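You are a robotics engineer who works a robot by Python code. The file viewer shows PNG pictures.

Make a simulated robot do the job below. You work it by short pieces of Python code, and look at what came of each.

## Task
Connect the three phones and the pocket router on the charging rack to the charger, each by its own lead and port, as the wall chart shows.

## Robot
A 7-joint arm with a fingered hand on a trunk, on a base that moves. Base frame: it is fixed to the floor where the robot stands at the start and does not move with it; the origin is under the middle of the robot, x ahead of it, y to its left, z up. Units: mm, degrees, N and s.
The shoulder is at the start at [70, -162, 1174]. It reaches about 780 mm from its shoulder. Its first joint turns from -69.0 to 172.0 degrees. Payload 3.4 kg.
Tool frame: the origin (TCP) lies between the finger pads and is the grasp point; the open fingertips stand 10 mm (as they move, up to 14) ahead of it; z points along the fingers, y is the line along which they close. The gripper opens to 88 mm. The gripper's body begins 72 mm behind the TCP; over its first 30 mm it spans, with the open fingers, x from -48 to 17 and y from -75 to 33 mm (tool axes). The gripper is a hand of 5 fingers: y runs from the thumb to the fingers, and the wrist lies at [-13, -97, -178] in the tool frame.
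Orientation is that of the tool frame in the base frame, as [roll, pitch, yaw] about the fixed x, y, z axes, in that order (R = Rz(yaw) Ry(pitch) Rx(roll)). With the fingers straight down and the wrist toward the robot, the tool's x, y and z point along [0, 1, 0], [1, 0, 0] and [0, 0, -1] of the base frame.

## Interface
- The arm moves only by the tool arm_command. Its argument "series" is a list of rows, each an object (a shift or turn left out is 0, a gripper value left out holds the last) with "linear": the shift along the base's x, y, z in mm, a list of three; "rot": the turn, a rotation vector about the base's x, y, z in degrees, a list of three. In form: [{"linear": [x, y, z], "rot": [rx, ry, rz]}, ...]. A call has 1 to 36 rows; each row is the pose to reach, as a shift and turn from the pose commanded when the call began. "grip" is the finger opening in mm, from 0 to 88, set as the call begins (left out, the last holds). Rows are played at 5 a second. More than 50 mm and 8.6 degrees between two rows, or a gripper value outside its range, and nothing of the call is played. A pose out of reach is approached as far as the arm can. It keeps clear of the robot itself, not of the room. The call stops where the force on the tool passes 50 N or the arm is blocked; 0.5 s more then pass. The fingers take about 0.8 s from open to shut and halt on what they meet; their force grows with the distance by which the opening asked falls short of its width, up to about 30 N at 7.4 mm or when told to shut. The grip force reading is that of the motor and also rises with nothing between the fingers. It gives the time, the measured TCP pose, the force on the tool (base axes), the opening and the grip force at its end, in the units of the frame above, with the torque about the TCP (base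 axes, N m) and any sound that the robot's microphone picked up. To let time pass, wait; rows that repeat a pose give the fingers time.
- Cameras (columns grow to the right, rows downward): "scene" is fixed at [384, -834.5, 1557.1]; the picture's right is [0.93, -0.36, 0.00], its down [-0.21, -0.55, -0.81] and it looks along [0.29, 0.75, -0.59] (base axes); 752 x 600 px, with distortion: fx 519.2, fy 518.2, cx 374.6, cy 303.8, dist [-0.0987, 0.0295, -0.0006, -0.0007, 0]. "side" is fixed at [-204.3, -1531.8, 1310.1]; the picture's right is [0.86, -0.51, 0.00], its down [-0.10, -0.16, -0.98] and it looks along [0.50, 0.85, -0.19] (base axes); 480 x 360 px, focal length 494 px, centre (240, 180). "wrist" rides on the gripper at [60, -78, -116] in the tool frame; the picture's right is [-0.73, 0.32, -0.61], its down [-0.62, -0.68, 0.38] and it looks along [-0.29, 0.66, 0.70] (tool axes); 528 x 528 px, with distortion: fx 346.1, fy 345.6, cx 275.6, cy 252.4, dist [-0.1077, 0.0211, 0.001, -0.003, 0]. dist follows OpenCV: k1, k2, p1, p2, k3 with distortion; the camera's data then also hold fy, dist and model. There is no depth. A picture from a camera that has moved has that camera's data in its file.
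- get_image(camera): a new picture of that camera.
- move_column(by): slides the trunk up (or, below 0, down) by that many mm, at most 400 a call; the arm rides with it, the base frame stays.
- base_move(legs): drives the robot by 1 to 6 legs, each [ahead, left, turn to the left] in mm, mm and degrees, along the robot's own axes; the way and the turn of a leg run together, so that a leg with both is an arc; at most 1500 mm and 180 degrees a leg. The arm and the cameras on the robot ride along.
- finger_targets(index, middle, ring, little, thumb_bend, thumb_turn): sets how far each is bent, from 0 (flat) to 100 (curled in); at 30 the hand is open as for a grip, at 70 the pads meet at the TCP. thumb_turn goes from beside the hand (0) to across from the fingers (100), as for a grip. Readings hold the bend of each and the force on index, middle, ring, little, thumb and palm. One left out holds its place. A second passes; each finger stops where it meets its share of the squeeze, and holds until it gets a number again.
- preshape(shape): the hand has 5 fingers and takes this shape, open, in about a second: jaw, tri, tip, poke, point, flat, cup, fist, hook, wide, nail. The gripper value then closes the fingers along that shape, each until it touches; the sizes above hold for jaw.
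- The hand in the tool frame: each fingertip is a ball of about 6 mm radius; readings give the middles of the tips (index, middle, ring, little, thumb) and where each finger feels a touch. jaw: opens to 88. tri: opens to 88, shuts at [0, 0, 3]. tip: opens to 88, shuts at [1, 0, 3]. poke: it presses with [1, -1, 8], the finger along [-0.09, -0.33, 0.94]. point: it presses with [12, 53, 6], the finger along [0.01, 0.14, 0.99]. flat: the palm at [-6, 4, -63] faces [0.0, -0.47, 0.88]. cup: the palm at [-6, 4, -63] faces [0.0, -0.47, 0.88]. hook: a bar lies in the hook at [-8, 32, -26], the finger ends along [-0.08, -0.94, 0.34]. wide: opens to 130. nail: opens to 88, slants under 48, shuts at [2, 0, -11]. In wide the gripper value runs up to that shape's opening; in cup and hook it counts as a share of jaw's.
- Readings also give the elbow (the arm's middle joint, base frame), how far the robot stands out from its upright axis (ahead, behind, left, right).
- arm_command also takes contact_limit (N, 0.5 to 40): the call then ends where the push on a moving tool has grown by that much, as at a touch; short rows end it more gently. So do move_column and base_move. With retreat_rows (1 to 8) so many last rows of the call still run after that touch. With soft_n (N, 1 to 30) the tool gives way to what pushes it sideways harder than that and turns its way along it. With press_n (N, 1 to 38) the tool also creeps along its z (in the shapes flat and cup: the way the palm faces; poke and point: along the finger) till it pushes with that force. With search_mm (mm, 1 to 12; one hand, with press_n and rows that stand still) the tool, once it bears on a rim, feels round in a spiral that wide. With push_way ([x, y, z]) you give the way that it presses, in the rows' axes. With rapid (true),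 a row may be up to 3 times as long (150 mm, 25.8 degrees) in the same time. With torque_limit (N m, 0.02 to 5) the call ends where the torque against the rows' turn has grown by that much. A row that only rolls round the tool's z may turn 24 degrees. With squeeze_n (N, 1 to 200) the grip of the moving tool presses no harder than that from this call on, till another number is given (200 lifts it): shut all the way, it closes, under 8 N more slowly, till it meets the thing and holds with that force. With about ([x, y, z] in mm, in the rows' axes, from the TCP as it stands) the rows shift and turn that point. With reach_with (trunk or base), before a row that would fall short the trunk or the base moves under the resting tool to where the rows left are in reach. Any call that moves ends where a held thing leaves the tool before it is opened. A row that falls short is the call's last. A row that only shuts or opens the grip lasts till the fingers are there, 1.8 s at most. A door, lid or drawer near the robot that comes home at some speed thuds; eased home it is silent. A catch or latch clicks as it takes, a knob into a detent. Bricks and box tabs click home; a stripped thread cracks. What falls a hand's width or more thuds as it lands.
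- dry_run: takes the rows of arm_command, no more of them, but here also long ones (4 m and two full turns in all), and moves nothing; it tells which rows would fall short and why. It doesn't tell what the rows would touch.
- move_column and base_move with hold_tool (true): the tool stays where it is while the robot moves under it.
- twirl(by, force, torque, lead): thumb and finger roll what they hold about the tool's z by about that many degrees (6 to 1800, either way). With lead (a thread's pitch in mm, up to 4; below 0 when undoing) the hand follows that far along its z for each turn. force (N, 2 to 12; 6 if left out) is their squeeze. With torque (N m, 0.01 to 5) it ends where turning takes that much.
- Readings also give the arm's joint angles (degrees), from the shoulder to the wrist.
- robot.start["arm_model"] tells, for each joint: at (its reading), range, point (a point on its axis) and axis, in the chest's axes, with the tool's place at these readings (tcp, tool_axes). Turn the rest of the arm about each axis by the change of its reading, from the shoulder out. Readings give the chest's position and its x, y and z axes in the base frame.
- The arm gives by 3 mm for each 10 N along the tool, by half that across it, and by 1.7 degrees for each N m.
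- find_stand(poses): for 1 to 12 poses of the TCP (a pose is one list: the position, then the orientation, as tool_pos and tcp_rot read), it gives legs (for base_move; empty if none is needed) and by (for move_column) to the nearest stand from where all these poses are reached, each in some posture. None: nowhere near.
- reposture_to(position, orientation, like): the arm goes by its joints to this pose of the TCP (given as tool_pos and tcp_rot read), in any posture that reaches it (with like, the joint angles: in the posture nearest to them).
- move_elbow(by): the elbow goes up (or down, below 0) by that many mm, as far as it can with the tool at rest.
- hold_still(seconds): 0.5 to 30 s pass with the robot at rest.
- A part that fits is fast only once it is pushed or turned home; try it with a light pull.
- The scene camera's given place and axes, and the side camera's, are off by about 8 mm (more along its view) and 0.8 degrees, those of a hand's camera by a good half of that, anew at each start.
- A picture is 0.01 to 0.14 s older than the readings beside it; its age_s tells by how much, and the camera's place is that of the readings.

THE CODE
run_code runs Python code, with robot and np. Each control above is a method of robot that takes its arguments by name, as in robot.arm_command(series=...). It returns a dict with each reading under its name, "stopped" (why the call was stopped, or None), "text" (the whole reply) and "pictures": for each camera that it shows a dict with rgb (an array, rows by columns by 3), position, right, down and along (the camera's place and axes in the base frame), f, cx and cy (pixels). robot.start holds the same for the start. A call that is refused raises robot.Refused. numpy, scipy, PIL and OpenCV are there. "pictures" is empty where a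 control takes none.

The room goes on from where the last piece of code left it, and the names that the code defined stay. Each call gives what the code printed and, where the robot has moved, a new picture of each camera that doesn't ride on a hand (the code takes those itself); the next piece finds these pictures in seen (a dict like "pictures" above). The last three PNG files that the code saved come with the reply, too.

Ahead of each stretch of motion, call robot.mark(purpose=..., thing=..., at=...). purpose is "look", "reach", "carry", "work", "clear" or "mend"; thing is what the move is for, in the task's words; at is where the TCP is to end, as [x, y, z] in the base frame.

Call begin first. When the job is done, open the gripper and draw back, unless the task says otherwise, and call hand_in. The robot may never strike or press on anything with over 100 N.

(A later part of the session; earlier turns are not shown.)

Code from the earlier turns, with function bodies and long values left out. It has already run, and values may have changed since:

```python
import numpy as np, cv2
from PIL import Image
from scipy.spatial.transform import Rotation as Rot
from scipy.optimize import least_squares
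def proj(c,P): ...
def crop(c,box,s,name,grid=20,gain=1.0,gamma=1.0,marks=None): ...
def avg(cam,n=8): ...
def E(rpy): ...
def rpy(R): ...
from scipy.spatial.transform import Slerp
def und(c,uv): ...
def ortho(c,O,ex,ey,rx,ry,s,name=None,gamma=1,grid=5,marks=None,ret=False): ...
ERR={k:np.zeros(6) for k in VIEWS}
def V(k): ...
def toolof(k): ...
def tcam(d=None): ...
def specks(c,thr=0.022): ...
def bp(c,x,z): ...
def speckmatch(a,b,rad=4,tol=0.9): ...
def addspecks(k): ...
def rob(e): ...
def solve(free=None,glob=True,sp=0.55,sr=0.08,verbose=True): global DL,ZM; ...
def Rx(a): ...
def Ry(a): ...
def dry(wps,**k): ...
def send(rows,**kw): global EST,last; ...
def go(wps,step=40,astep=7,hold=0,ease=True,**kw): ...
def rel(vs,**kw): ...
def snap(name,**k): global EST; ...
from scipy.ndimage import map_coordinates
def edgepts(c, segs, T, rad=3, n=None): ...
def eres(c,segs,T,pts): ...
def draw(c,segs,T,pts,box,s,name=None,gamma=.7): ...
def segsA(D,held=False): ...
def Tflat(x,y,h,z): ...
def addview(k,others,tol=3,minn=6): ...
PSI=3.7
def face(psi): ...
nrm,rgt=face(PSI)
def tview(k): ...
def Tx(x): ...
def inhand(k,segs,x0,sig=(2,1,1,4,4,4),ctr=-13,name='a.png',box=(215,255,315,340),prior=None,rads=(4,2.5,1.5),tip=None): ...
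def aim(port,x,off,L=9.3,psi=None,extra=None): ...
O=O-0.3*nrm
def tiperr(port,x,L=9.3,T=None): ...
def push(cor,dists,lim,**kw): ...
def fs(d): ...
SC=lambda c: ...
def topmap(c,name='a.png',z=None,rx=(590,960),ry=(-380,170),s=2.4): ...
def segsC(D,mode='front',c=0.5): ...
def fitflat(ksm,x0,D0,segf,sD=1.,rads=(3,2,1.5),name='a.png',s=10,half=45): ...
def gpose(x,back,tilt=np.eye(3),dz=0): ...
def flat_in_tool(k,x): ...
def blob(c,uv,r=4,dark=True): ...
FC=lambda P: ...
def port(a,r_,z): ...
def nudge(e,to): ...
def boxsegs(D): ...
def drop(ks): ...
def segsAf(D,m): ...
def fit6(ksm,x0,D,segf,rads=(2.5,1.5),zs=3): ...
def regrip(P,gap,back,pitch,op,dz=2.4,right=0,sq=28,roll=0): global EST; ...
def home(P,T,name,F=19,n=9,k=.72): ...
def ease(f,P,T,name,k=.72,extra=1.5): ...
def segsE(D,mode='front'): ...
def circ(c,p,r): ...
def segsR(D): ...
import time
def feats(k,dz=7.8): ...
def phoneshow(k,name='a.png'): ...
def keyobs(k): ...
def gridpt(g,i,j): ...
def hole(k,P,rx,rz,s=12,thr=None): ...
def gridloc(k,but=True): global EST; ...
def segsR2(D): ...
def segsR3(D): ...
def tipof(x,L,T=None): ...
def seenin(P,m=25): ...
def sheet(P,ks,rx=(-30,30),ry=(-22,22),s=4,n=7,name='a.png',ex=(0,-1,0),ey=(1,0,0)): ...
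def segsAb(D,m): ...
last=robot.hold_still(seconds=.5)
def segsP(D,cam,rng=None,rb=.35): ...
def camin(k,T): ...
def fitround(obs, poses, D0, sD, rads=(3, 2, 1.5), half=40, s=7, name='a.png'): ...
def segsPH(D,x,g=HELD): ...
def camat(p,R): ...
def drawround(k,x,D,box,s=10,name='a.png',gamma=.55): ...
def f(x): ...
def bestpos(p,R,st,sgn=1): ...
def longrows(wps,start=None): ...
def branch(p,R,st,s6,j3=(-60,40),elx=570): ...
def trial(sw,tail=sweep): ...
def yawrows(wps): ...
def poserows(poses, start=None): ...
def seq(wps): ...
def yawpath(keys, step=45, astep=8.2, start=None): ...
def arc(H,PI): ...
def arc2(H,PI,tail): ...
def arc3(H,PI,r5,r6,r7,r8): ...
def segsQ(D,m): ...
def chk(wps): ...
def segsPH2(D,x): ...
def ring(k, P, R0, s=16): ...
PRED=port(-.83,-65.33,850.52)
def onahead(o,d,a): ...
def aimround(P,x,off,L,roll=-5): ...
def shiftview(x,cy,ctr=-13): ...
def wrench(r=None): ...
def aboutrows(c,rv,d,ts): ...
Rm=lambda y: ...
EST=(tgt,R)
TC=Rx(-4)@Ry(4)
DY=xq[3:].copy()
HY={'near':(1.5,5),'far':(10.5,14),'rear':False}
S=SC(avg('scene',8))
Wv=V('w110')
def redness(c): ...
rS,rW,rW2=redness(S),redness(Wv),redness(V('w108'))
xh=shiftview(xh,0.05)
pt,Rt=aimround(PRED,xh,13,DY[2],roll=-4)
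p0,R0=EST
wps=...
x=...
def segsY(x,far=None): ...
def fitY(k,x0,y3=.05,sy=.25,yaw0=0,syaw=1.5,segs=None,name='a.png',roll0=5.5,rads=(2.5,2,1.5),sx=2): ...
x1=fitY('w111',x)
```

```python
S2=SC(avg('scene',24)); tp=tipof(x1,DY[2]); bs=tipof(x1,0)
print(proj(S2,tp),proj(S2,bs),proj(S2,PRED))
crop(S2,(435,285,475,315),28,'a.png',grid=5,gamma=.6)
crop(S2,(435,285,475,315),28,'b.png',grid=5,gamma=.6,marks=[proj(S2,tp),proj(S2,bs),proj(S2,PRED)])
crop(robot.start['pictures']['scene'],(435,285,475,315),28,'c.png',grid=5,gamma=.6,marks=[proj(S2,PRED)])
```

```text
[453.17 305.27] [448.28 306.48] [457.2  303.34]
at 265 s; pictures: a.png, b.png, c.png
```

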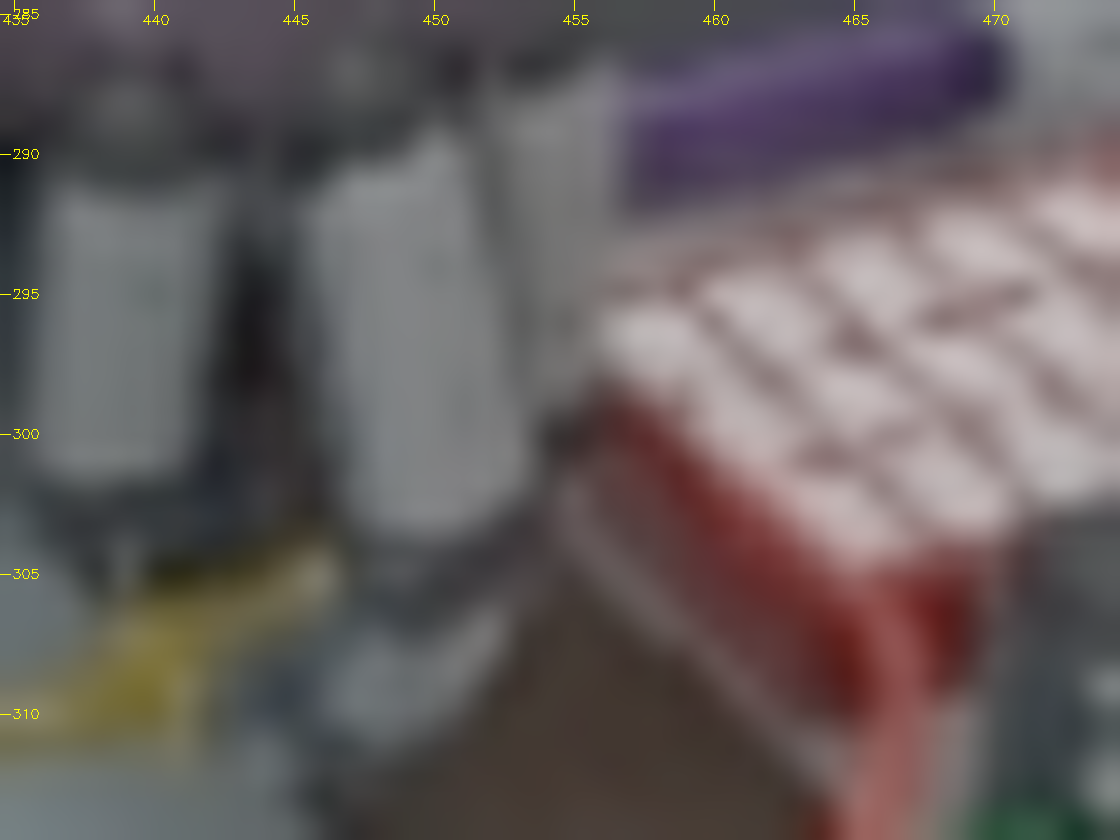

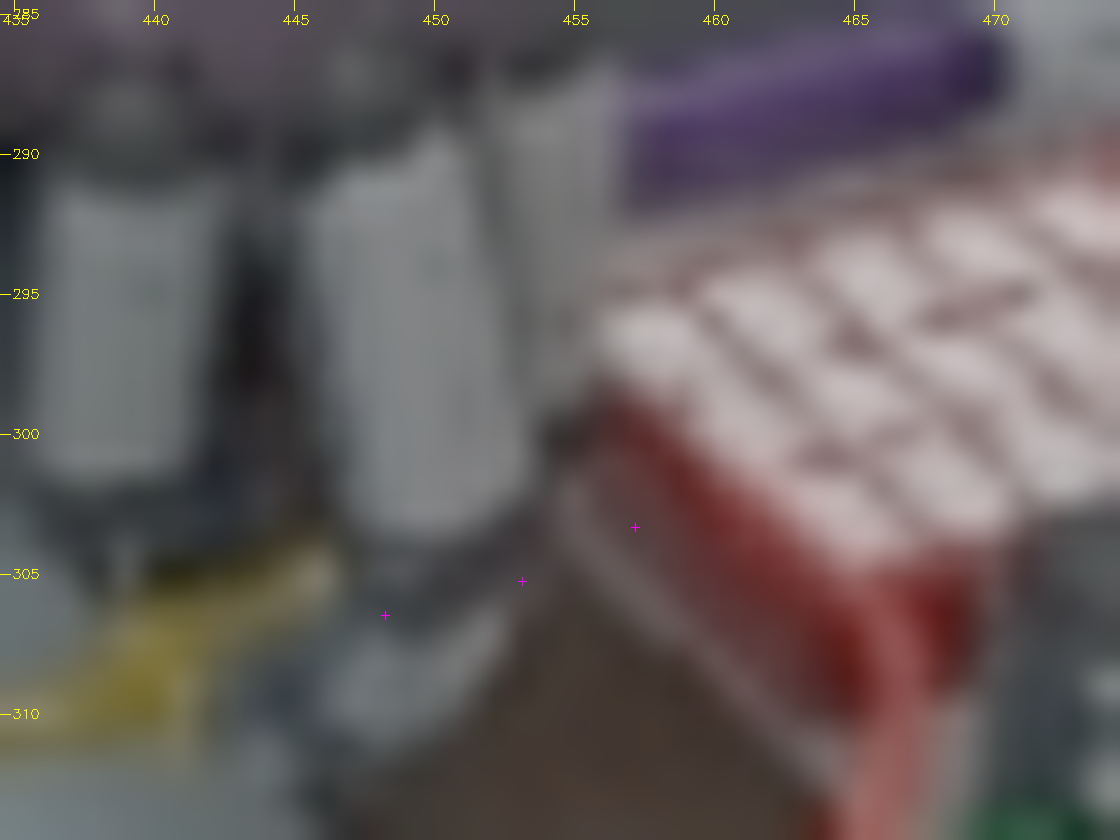

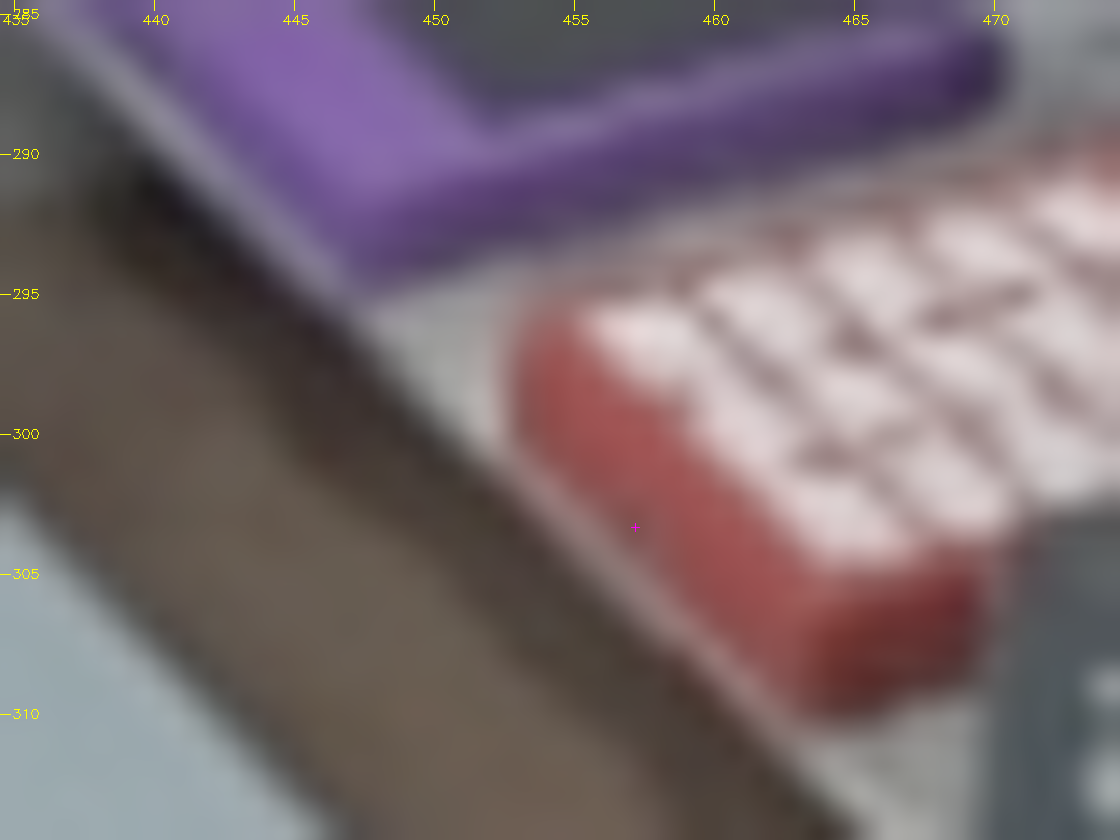

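```python
xh=.8*x1+.2*x; xh[3]=3
pt,Rt=aimround(PRED,xh,2.0,DY[2],roll=-4); print(pt-EST[0],rpy(Rt))
go([(pt,Rt)],step=3.5,astep=1.5,hold=1)
print(last['fingertips'],last['finger forces'],last.get('touch'))
time.sleep(.3); snap('w112',n=10); Ta=EST
x2=fitY('w112',xh,roll0=3); tiperr(PRED,x2,DY[2])
gridloc('w112'); tiperr(PRED,x2,DY[2]); tiperr(PRED,xh,DY[2])
ortho(V('w112'),PRED+[0,0,7],rgt,nrm,(-35,35),(-35,25),12,'c.png',gamma=.7);
```

```text
[8.44 1.09 0.27] [176.06  -5.69   2.58]
stopped: None | time: 266.1 | tool_pos: [879.0, 16.1, 854.6] | tcp_rot: [176.3, -5.7, 2.4] | ft_force: [-0.3, 0.4, 0.2] | torque: [0.0, -0.01, -0.02] | gripper_width: 5.8 | finger_force: 20.1 | joint angles: [43.0, 56.2, -115.6, 51.6, -75.4, 63.9, -0.8]
    touch : [[6.0, 4.3, 3.2], [-4.4, 4.9, 3.1], None, None, [-0.4, -6.8, 1.4]]
[[6.1, 9.1, 3.3], [-4.4, 7.8, 2.7], [-21.3, -3.8, -55.2], [-30.9, -4.9, -59.1], [-0.3, -9.5, 1.7]] [8.8, 10.6, 0.0, 0.1, 19.0, 0.1] [[6.0, 4.3, 3.2], [-4.4, 4.9, 3.1], None, None, [-0.4, -6.8, 1.4]]
speck links {'w2': 8, 'w3': 9, 'w5': 7, 'w8': 11, 'w32': 26, 'w33': 8, 'w34': 10, 'w65': 8, 'w76': 9, 'w77': 7, 'w78': 6, 'w80': 6, 'w81': 11, 'w82': 9, 'w83': 8, 'w110': 6, 'w111': 39}
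w112 [ 0.35 -0.03  0.38 -0.05  0.04 -0.05] +- [0.07 0.1  0.15] tool [879.54  17.13 854.53] [176.2   -5.63   2.32]
w112 [12.21 -0.02  6.19 -1.46 -7.   -0.03] tip [25.46 -0.02  7.82] +- [0.17 0.38 0.54] res 0.18 priors [-0.25 -0.02 -1.11 -0.28 -0.1   0.29]
tip: ahead -3.04 right 0.23 up -1.26 plug rpy vs port [-5.24 -1.35  1.81]
w112 grid 15 [ 0.23 -0.03  0.71  0.01 -0.01  0.03] tool [-29.84 -66.27 854.73] [176.26  -5.68   2.4 ]
tip: ahead -2.92 right 0.14 up -1.03 plug rpy vs port [-5.18 -1.3   1.73]
tip: ahead -2.75 right -0.62 up -0.16 plug rpy vs port [-0.87 -0.01  0.17]
at 266 s; pictures: scene, side, a.png, c.png
```

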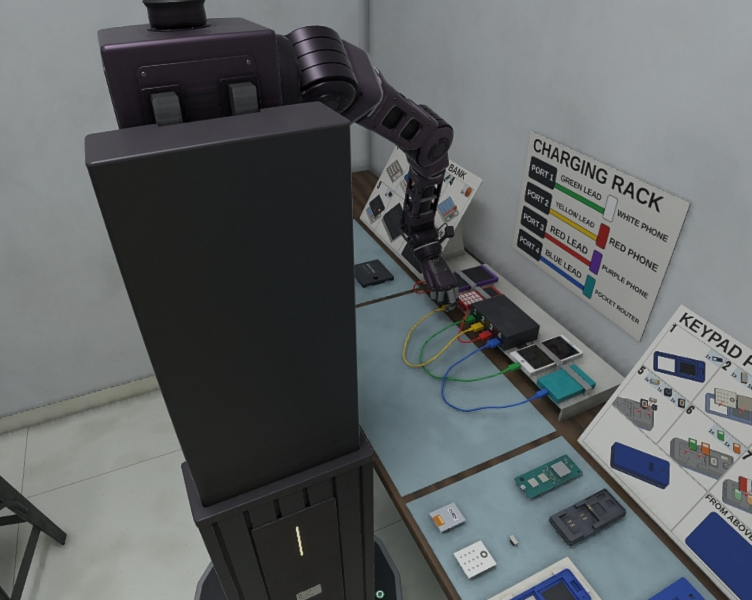

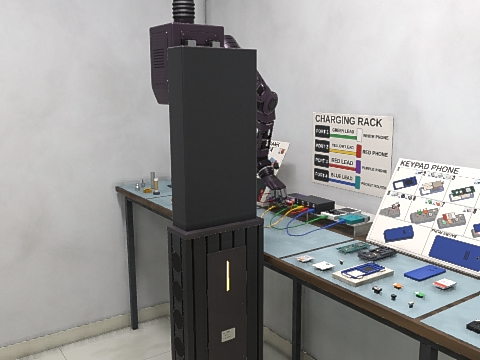

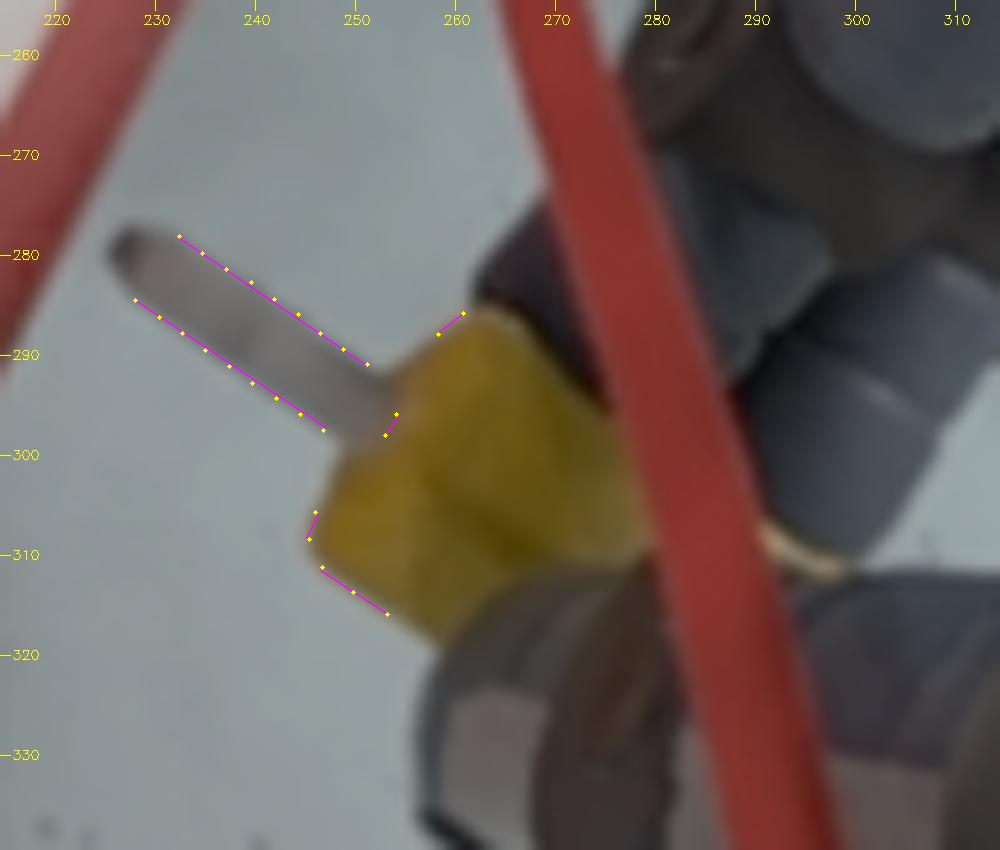

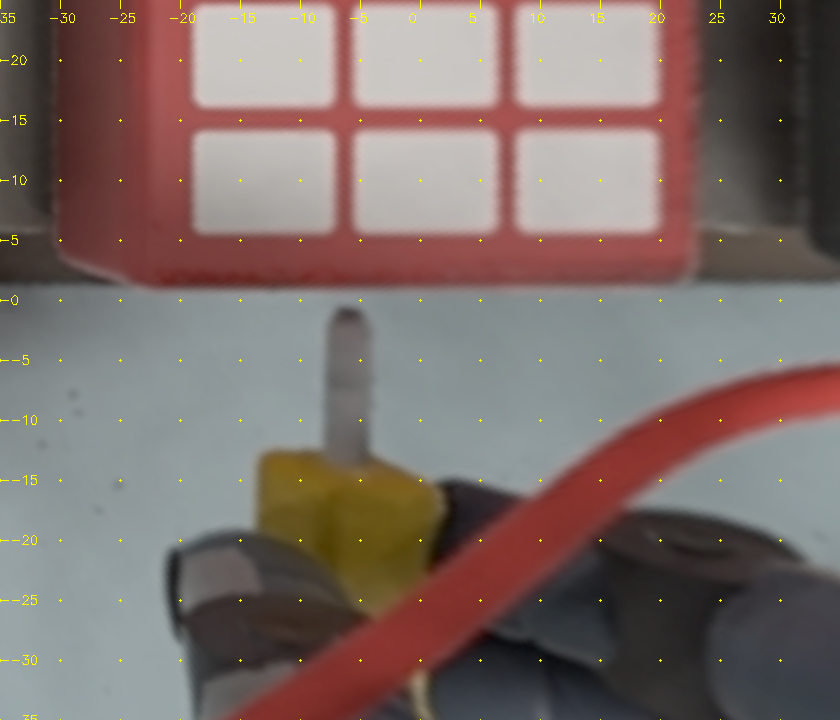

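```python
xh=(x1+x2+xh)/3; e=tiperr(PRED,xh,DY[2])
robot.mark(purpose='work',thing='yellow lead, pin plug into the red phone',at=[float(v) for v in EST[0]+16*nrm])
cor=-e[1]*rgt-np.array([0,0,e[2]])
rel([cor+.7*nrm,cor+1.4*nrm])
snap('w113',n=6); gridloc('w113'); e=tiperr(PRED,xh,DY[2])
if abs(e[1])<.5 and abs(e[2])<.5:
    cor=-.5*e[1]*rgt-np.array([0,0,.5*e[2]])
    rel([cor+d*nrm for d in (1,2,3.2,4.6,6,6)])
    print(last['fingertips'],last['finger forces'],last.get('touch'))
    snap('w114',n=6); gridloc('w114'); x3=fitY('w114',xh,roll0=1,sy=.5,syaw=3,segs=lambda x:segsY(x)[2:]); tiperr(PRED,x3,DY[2]); wrench(PRED-EST[0])
    ims=[ortho(V(k),PRED+[0,0,4.7],rgt,nrm,(-25,25),(-35,10),14,gamma=.7) for k in ('w113','w114')]; Image.fromarray(np.hstack(ims)).save('b.png')
```

```text
tip: ahead -2.85 right -0.27 up -0.57 plug rpy vs port [-3.33 -0.56  0.85]
stopped: None | time: 266.8 | tool_pos: [881.4, 17.0, 856.1] | tcp_rot: [176.3, -5.7, 2.4] | ft_force: [0.3, -0.5, -0.8] | torque: [-0.01, 0.03, 0.02] | gripper_width: 5.8 | finger_force: 19.8 | joint angles: [42.9, 56.3, -115.5, 51.2, -75.3, 64.0, -1.2]
    touch : [[6.3, 5.1, 2.0], [-5.2, 5.4, 3.4], None, None, [-0.1, -5.6, 2.2]]
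speck links {'w2': 8, 'w3': 8, 'w5': 7, 'w8': 10, 'w32': 22, 'w33': 8, 'w34': 10, 'w65': 6, 'w76': 9, 'w77': 8, 'w78': 11, 'w80': 6, 'w81': 11, 'w82': 7, 'w83': 6, 'w110': 6, 'w111': 39, 'w112': 43}
w113 [ 0.03 -0.39 -0.42 -0.05  0.04 -0.05] +- [0.06 0.09 0.15] tool [881.4   17.08 854.9 ] [176.26  -5.63   2.31]
w113 grid 15 [ 0.   -0.4  -0.08  0.   -0.   -0.02] tool [-28.   -66.12 855.13] [176.3   -5.67   2.33]
tip: ahead -1.01 right -0.10 up -0.17 plug rpy vs port [-3.28 -0.57  0.91]
stopped: None | time: 268.3 | tool_pos: [885.8, 15.8, 855.0] | tcp_rot: [176.3, -5.5, 2.3] | ft_force: [-2.4, -1.0, 0.4] | torque: [0.01, 0.01, 0.0] | gripper_width: 5.7 | finger_force: 20.2 | joint angles: [42.2, 56.0, -115.1, 49.4, -74.6, 64.1, -2.9]
    touch : [[5.9, 5.2, 2.4], [-4.7, 4.7, 2.9], None, None, [0.4, -6.0, 1.5]]
[[6.1, 9.1, 3.3], [-4.4, 7.8, 2.7], [-21.3, -3.8, -55.2], [-30.9, -4.9, -59.1], [-0.3, -9.5, 1.7]] [8.9, 10.9, 0.0, 0.0, 19.0, 0.0] [[5.9, 5.2, 2.4], [-4.7, 4.7, 2.9], None, None, [0.4, -6.0, 1.5]]
speck links {'w2': 8, 'w3': 7, 'w5': 7, 'w6': 6, 'w8': 11, 'w32': 23, 'w33': 9, 'w34': 10, 'w65': 7, 'w76': 10, 'w77': 9, 'w78': 11, 'w80': 8, 'w81': 11, 'w82': 8, 'w83': 7, 'w84': 6, 'w109': 6, 'w110': 7, 'w111': 38, 'w112': 41, 'w113': 39}
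w114 [ 0.02 -0.44 -0.36 -0.14 -0.09  0.01] +- [0.06 0.09 0.14] tool [885.88  16.66 854.66] [176.18  -5.59   2.3 ]
w114 grid 15 [ 0.34 -0.66 -0.   -0.02 -0.02 -0.03] tool [-23.5  -65.38 854.89] [176.3   -5.54   2.25]
w114 [11.76  0.07  6.25  2.13 -7.77  0.39] tip [24.98  0.16  8.06] +- [0.3  0.59 0.89] res 0.13 priors [-0.08  0.13  0.28 -0.32 -0.27  0.18]
tip: ahead 2.95 right 1.28 up -1.21 plug rpy vs port [-1.52 -2.19  2.33]
F ahead -2.5 right 0.8 up 0.4  couple from socket: roll 9 nose-down 8 ccw 29
at 268 s; pictures: scene, side, a.png, b.png
```

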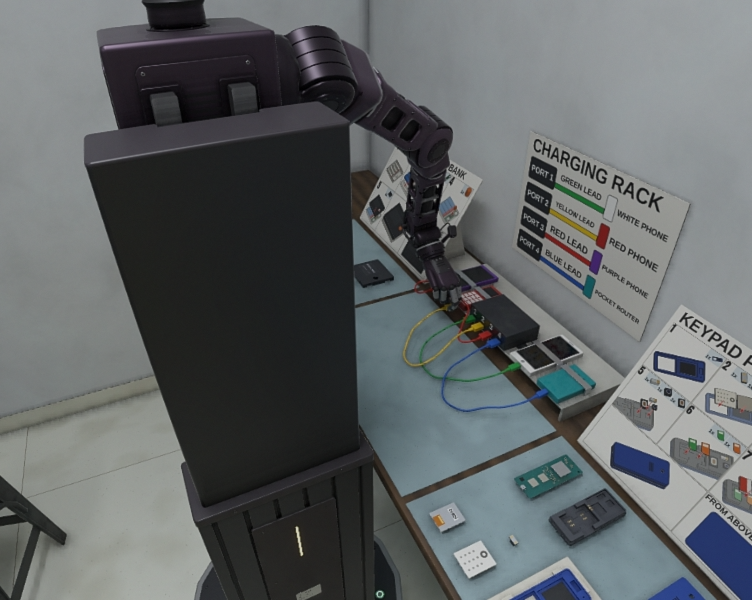

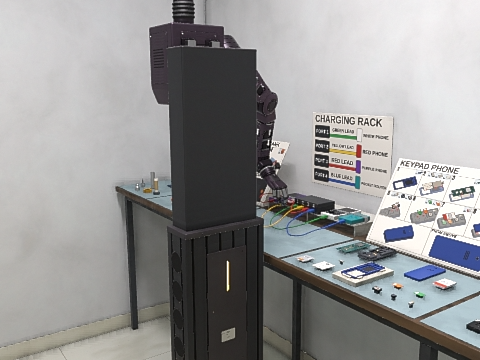

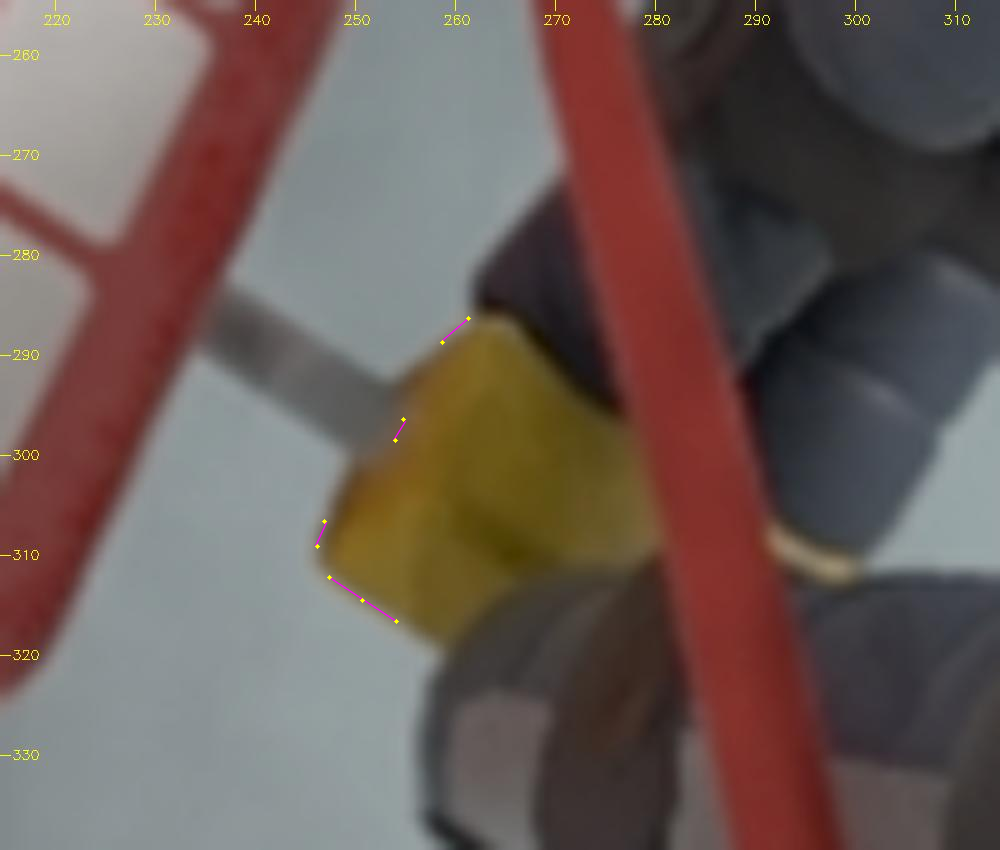

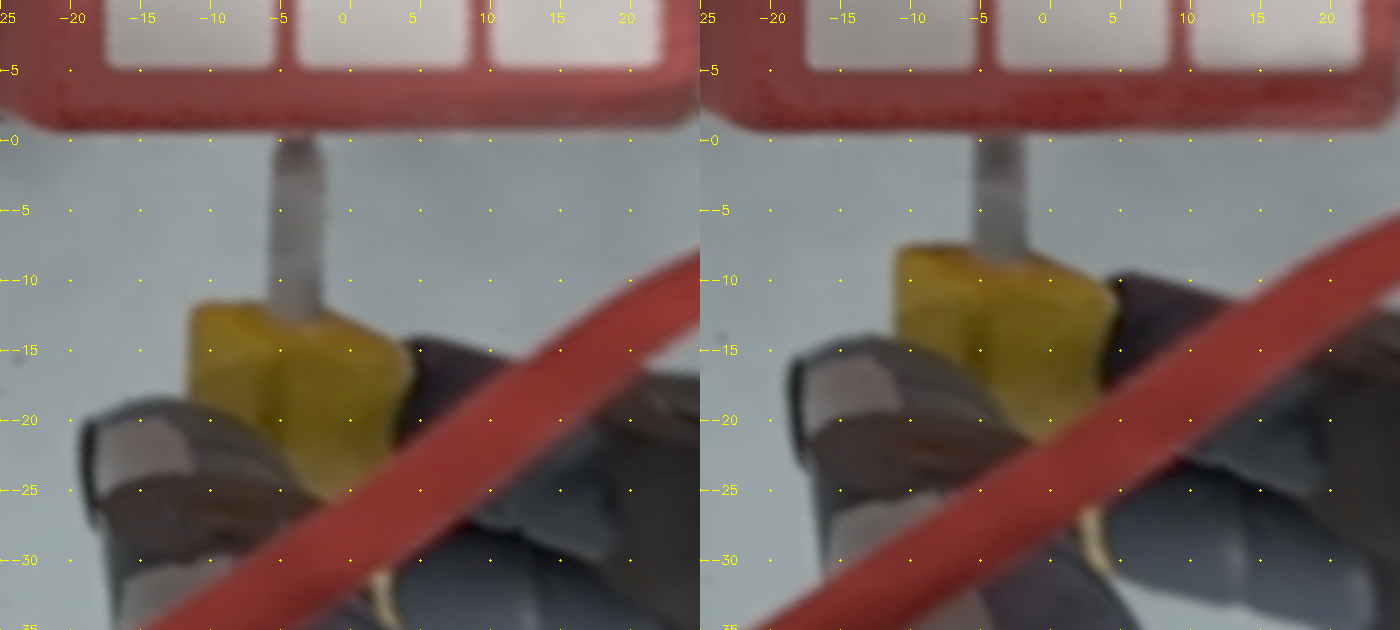

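```python
rows=[{'linear':[float(v) for v in -t*1.0*rgt]} for t in (.3,.6,1,1,1,1,1,1)]
send(rows,press_n=14,push_way=[float(v) for v in nrm])
print(last['fingertips'],last['finger forces'],last.get('touch'))
snap('w115',n=6); gridloc('w115'); tiperr(PRED,x3,DY[2]); wrench(PRED+3*nrm-EST[0])
ims=[ortho(V(k),PRED+[0,0,4.7],rgt,nrm,(-25,25),(-35,10),14,gamma=.7) for k in ('w114','w115')]; Image.fromarray(np.hstack(ims)).save('b.png')
```

```text
stopped: None | time: 270.2 | tool_pos: [894.6, 16.8, 855.5] | tcp_rot: [175.9, -5.6, 2.0] | ft_force: [-10.7, -4.3, 2.0] | torque: [-0.03, 0.05, -0.04] | gripper_width: 5.7 | finger_force: 20.6 | joint angles: [40.8, 54.4, -114.1, 43.8, -72.7, 65.5, -6.9]
    mean force : [-8.52, -2.9, 0.59]
    touch : [[5.4, 5.4, 3.5], [-5.4, 4.7, 3.3], None, None, [-2.0, -6.1, 1.6]]
[[6.1, 9.1, 3.3], [-4.4, 7.8, 2.7], [-21.3, -3.8, -55.2], [-30.9, -4.9, -59.1], [-2.4, -9.1, 2.5]] [10.5, 12.4, 0.0, 0.0, 18.8, 0.0] [[5.4, 5.4, 3.5], [-5.4, 4.7, 3.3], None, None, [-2.0, -6.1, 1.6]]
speck links {'w2': 8, 'w3': 6, 'w5': 7, 'w6': 6, 'w8': 10, 'w32': 16, 'w33': 7, 'w34': 8, 'w76': 7, 'w77': 6, 'w78': 8, 'w81': 9, 'w82': 8, 'w83': 6, 'w111': 32, 'w112': 36, 'w113': 35, 'w114': 37}
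w115 [-0.25 -0.24 -0.45 -0.02 -0.03  0.1 ] +- [0.07 0.1  0.17] tool [894.42  17.69 854.67] [175.85  -5.64   2.17]
w115 grid 15 [ 0.03 -0.27 -0.29  0.01  0.01  0.03] tool [-14.95 -65.9  854.82] [175.88  -5.6    2.11]
tip: ahead 11.50 right 0.88 up -1.25 plug rpy vs port [-1.93 -2.12  2.54]
F ahead -11.0 right 3.6 up 2.0  couple from socket: roll -15 nose-down 39 ccw 38
at 270 s; pictures: scene, side, b.png
```

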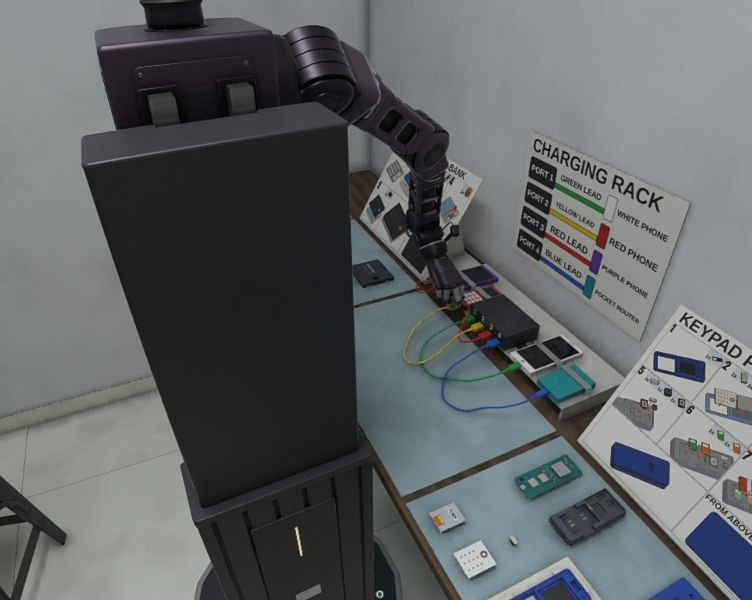

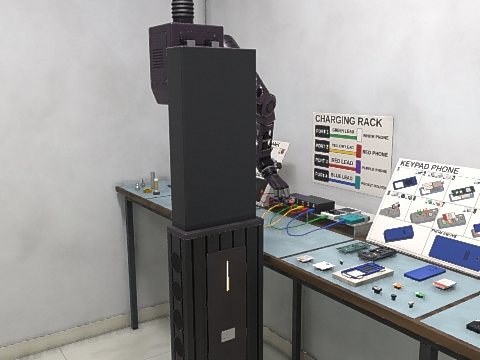

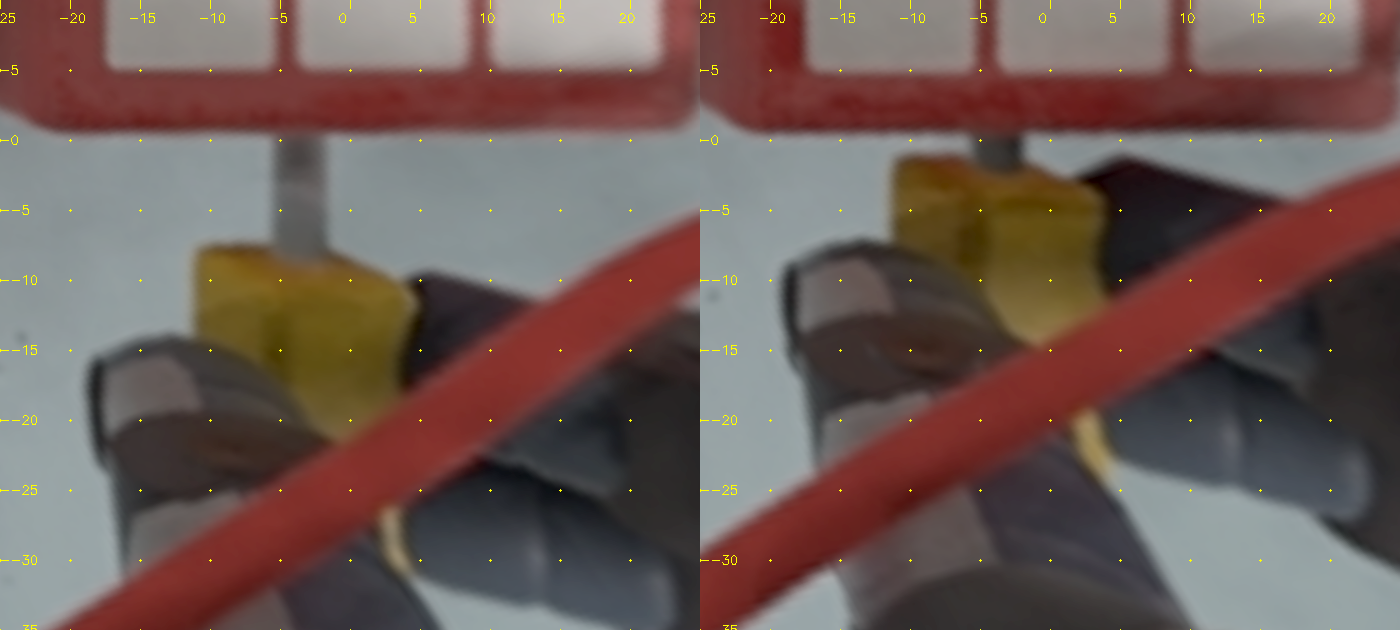

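```python
rows=[{'linear':[float(v) for v in t*(.8*rgt+np.array([0,0,.6]))]} for t in (.5,1,1,1,1,1,1,1)]
send(rows,press_n=20,push_way=[float(v) for v in nrm],grip=0,squeeze_n=29)
print(last['fingertips'],last['finger forces'],last.get('touch'))
snap('w116',n=6); gridloc('w116'); wrench(PRED+3*nrm-EST[0])
ims=[ortho(V(k),PRED+[0,0,4.7],rgt,nrm,(-25,25),(-35,10),14,gamma=.7) for k in ('w115','w116')]; Image.fromarray(np.hstack(ims)).save('b.png')
```

```text
stopped: None | time: 272.0 | tool_pos: [897.9, 16.1, 856.1] | tcp_rot: [175.9, -5.5, 1.9] | ft_force: [-19.5, -5.2, 2.2] | torque: [-0.02, 0.02, -0.23] | gripper_width: 4.0 | finger_force: 29.1 | joint angles: [40.1, 53.9, -113.4, 41.4, -71.7, 66.0, -9.0]
    mean force : [-17.41, -4.91, 0.46]
    touch : [[9.7, 6.8, 3.6], [-6.8, 5.9, 2.7], None, None, [-2.9, -6.0, 2.5]]
[[6.3, 7.5, 3.7], [-6.6, 8.7, 3.4], [-20.8, -2.8, -54.4], [-31.7, -4.0, -59.6], [-3.4, -8.9, 1.6]] [26.2, 14.3, 0.1, 0.0, 26.9, 0.0] [[9.7, 6.8, 3.6], [-6.8, 5.9, 2.7], None, None, [-2.9, -6.0, 2.5]]
speck links {'w2': 8, 'w3': 6, 'w5': 7, 'w6': 6, 'w8': 12, 'w32': 14, 'w33': 6, 'w34': 7, 'w76': 6, 'w77': 6, 'w78': 8, 'w81': 8, 'w82': 7, 'w83': 7, 'w111': 29, 'w112': 31, 'w113': 32, 'w114': 33, 'w115': 32}
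w116 [-0.11 -0.16 -0.04 -0.04  0.02  0.01] +- [0.06 0.1  0.17] tool [897.52  17.34 855.62] [175.83  -5.47   1.91]
w116 grid 15 [ 0.   -0.29 -0.01 -0.01  0.01 -0.04] tool [-11.93 -65.21 855.61] [175.85  -5.49   1.87]
F ahead -19.8 right 3.9 up 2.2  couple from socket: roll -4 nose-down -48 ccw -167
at 272 s; pictures: scene, side, b.png
```

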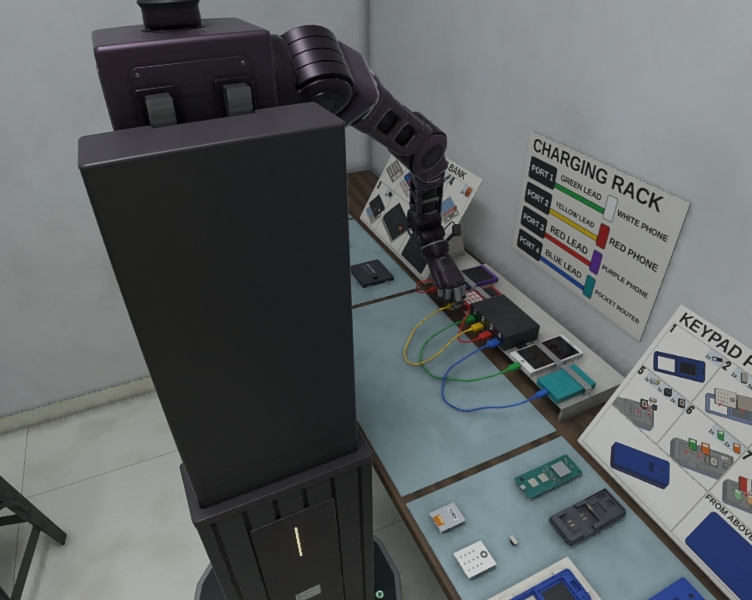

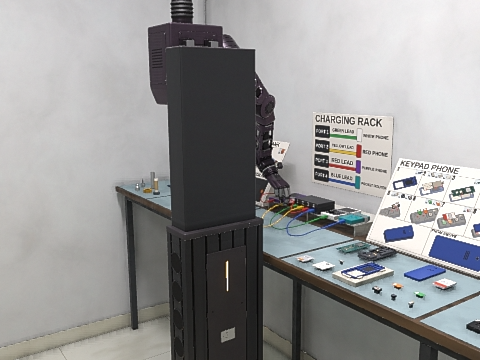

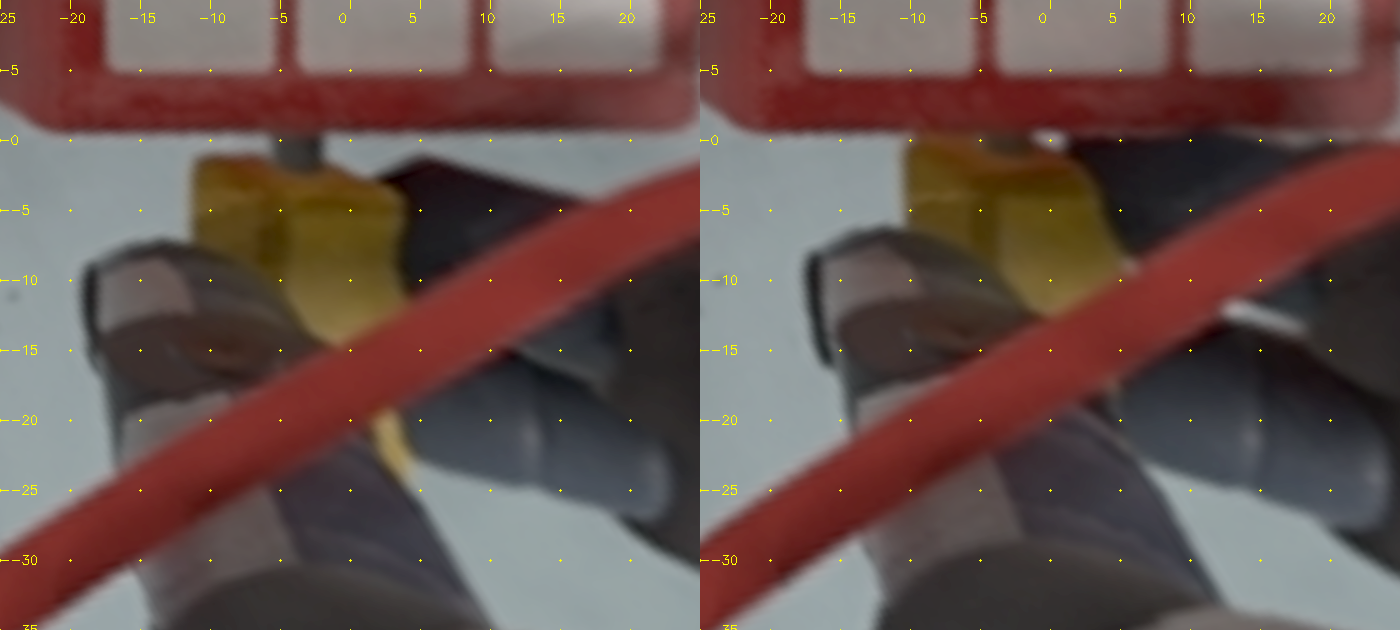

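```python
rel([-4*nrm+.4*rgt,-8*nrm+.8*rgt,-9.5*nrm+1*rgt])
snap('w117',n=3); gridloc('w117'); f=np.array(last['ft_force']); print(last['finger forces'])
c0=EST[0]-.55*(f@nrm)*nrm-.3*(f@rgt)*rgt-[0,0,.3*f[2]]
tgt=PRED-16.6*nrm+.2*rgt+[0,0,3.6]; R=E([180,0,PSI])@Rx(-3)@Ry(7)
rows=[{'linear':[float(v) for v in (EST[0]-c0)*.6]}]+poserows([(EST[0]+(tgt-EST[0])*t,Slerp([0,1],Rot.from_matrix([EST[1],R]))(t).as_matrix()) for t in (.3,1,1)],start=(c0,EST[1]))
send(rows,grip=17); EST=(tgt,R)
print(last['fingertips'],last['finger forces'],last.get('touch'))
snap('w118',n=4); gridloc('w118'); print(FC(EST[0])-FC(PRED))
ims=[ortho(V(k),PRED+[0,0,4.7],rgt,nrm,(-25,25),(-35,10),14,gamma=.7) for k in ('w117','w118')]; Image.fromarray(np.hstack(ims)).save('b.png')
```

```text
stopped: None | time: 272.9 | tool_pos: [895.9, 15.9, 853.8] | tcp_rot: [176.0, -5.9, 2.2] | ft_force: [-4.2, -0.3, 0.3] | torque: [-0.03, -0.05, -0.08] | gripper_width: 3.5 | finger_force: 29.2 | joint angles: [41.1, 55.1, -114.2, 45.2, -73.4, 65.1, -5.9]
    touch : [[7.8, 5.4, 3.1], [-6.9, 4.7, 3.0], None, None, [-1.7, -5.8, 1.7]]
speck links {'w2': 8, 'w3': 6, 'w5': 8, 'w6': 7, 'w8': 12, 'w32': 15, 'w33': 9, 'w34': 9, 'w81': 6, 'w82': 7, 'w83': 6, 'w111': 19, 'w112': 25, 'w113': 24, 'w114': 17, 'w115': 21, 'w116': 24}
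w117 [-0.   -0.45  1.42 -0.06  0.04 -0.03] +- [0.09 0.12 0.21] tool [896.34  16.82 855.22] [175.98  -5.84   2.17]
w117 grid 15 [ 0.18 -0.43  1.41 -0.08  0.   -0.09] tool [-13.04 -64.83 855.23] [175.95  -5.88   2.12]
[17.1, 13.4, 0.0, 0.0, 27.4, 0.1]
stopped: None | time: 274.7 | tool_pos: [892.3, 15.0, 854.5] | tcp_rot: [176.9, -6.9, 3.8] | ft_force: [-0.4, -0.1, -0.1] | torque: [0.0, -0.01, -0.02] | gripper_width: 16.9 | finger_force: 0.1 | joint angles: [42.7, 56.6, -115.8, 51.3, -77.2, 62.6, -1.0]
[[7.3, 13.4, 2.9], [-6.7, 14.9, 2.7], [-21.5, -5.8, -46.8], [-30.5, -6.5, -51.3], [0.4, -16.3, 2.0]] [0.0, 0.0, 0.0, 0.0, 0.1, 0.1] None
speck links {'w2': 7, 'w3': 8, 'w5': 8, 'w6': 9, 'w8': 18, 'w9': 7, 'w15': 7, 'w32': 24, 'w33': 9, 'w34': 10, 'w65': 7, 'w76': 9, 'w77': 9, 'w78': 10, 'w80': 7, 'w81': 10, 'w82': 6, 'w111': 36, 'w112': 33, 'w113': 32, 'w114': 34, 'w115': 33, 'w116': 30, 'w117': 35}
w118 [-0.78  0.48 -0.03  0.06  0.    0.05] +- [0.05 0.08 0.12] tool [891.04  16.68 854.4 ] [176.94  -6.86   3.92]
w118 grid 15 [-0.63  0.54  0.07  0.04  0.03  0.02] tool [-18.45 -65.07 854.54] [176.93  -6.84   3.89]
[-17.62   0.26   4.02]
at 275 s; pictures: scene, side, b.png
```

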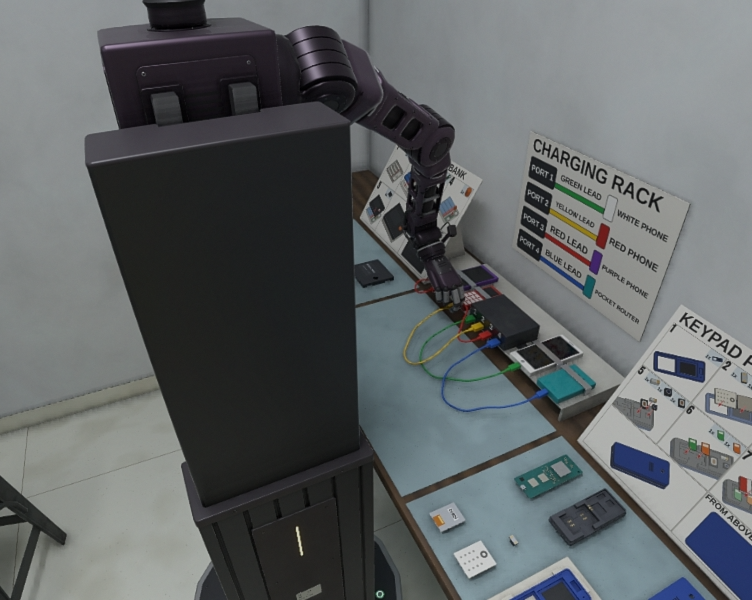

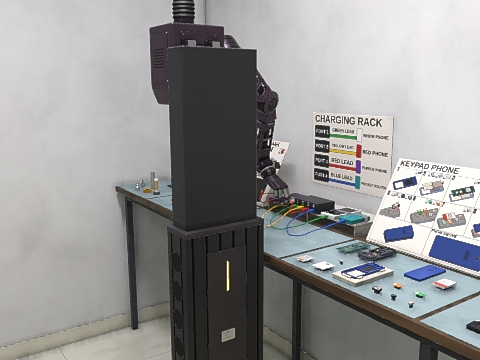

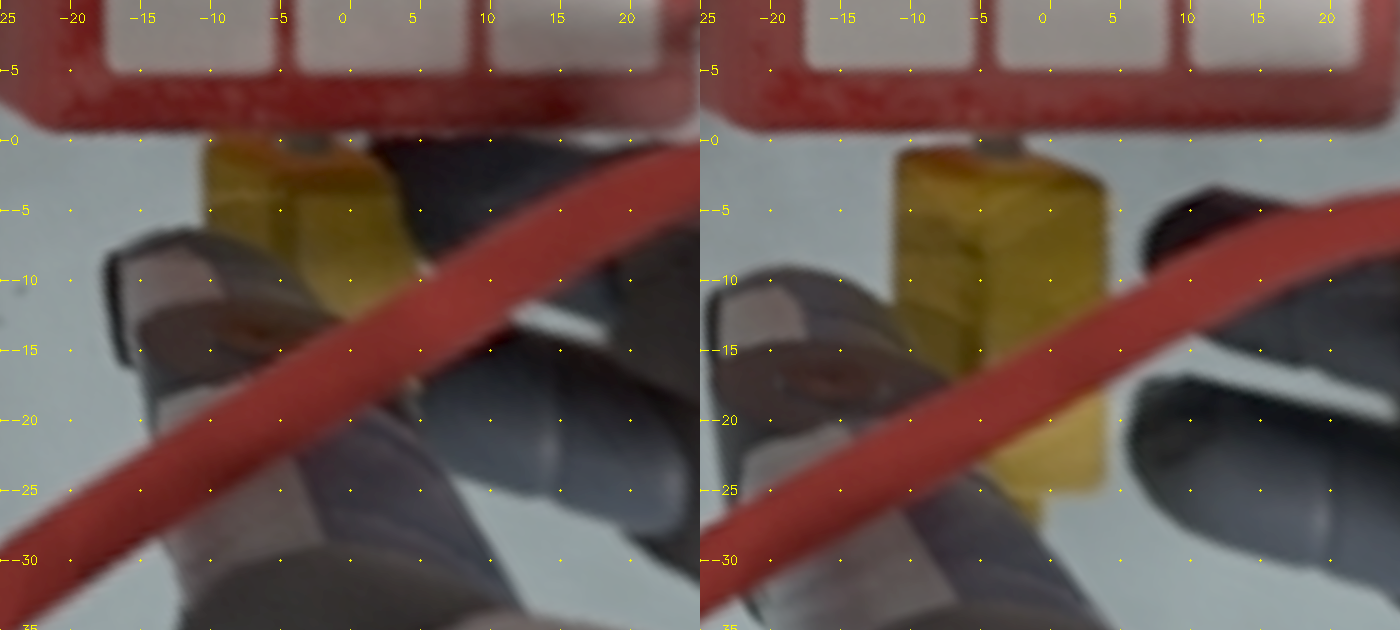

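```python
send([{'linear':[0,0,-.5]}]*2,grip=0,squeeze_n=29)
print(last['fingertips'],last['finger forces'],last.get('touch'))
send([{'linear':[0,0,0]}]*8,press_n=20,push_way=[float(v) for v in nrm])
print(last['fingertips'],last['finger forces'],last.get('touch'))
snap('w119',n=6); gridloc('w119'); wrench(PRED+3*nrm-EST[0]); print(FC(EST[0])-FC(PRED))
ims=[ortho(V(k),PRED+[0,0,4.7],rgt,nrm,(-25,25),(-35,10),14,gamma=.7) for k in ('w118','w119')]; Image.fromarray(np.hstack(ims)).save('b.png')
```

```text
stopped: None | time: 276.4 | tool_pos: [891.8, 16.3, 853.7] | tcp_rot: [176.9, -6.9, 3.8] | ft_force: [0.3, -0.2, 0.7] | torque: [-0.02, -0.01, -0.01] | gripper_width: 2.0 | finger_force: 29.3 | joint angles: [42.5, 56.5, -115.7, 50.8, -77.0, 62.6, -1.3]
    touch : [[7.9, 4.7, 3.3], [-8.1, 5.3, 3.5], None, None, [-0.1, -6.7, 2.7]]
[[7.6, 8.0, 3.8], [-8.0, 8.2, 2.9], [-20.9, -5.4, -52.5], [-29.8, -5.7, -57.6], [-0.1, -7.6, 1.8]] [14.1, 13.9, 0.0, 0.0, 28.0, 0.1] [[7.9, 4.7, 3.3], [-8.1, 5.3, 3.5], None, None, [-0.1, -6.7, 2.7]]
stopped: None | time: 278.2 | tool_pos: [896.3, 15.9, 854.6] | tcp_rot: [177.0, -6.6, 4.0] | ft_force: [-18.2, -2.4, 2.4] | torque: [-0.03, 0.08, -0.11] | gripper_width: 2.0 | finger_force: 28.9 | joint angles: [41.2, 55.6, -114.7, 46.8, -75.3, 63.0, -5.3]
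    mean force : [-13.46, -2.81, 1.54]
    touch : [[8.5, 5.8, 2.6], [-8.4, 4.6, 2.8], None, None, [-2.1, -6.4, 2.3]]
    heard : snap
[[7.1, 7.9, 3.1], [-8.0, 8.2, 2.9], [-20.5, -4.8, -54.5], [-32.1, -5.1, -57.5], [-2.1, -9.2, 2.2]] [19.8, 15.7, 0.0, 0.0, 30.1, 0.0] [[8.5, 5.8, 2.6], [-8.4, 4.6, 2.8], None, None, [-2.1, -6.4, 2.3]]
speck links {'w2': 6, 'w5': 8, 'w6': 9, 'w8': 14, 'w9': 8, 'w15': 6, 'w32': 17, 'w33': 7, 'w34': 8, 'w76': 7, 'w77': 7, 'w78': 9, 'w80': 6, 'w81': 9, 'w111': 29, 'w112': 29, 'w113': 28, 'w114': 32, 'w115': 31, 'w116': 30, 'w117': 31, 'w118': 35}
w119 [ 0.75 -0.34 -0.06  0.    0.02  0.04] +- [0.06 0.09 0.14] tool [896.86  17.04 854.54] [177.    -6.54   4.12]
w119 grid 15 [ 0.79 -0.34 -0.06 -0.01 -0.01 -0.  ] tool [-12.63 -65.   854.55] [176.98  -6.57   4.08]
F ahead -18.3 right 1.2 up 2.4  couple from socket: roll -26 nose-down 44 ccw -88
[-11.8    0.33   4.03]
at 278 s; pictures: scene, side, b.png
```

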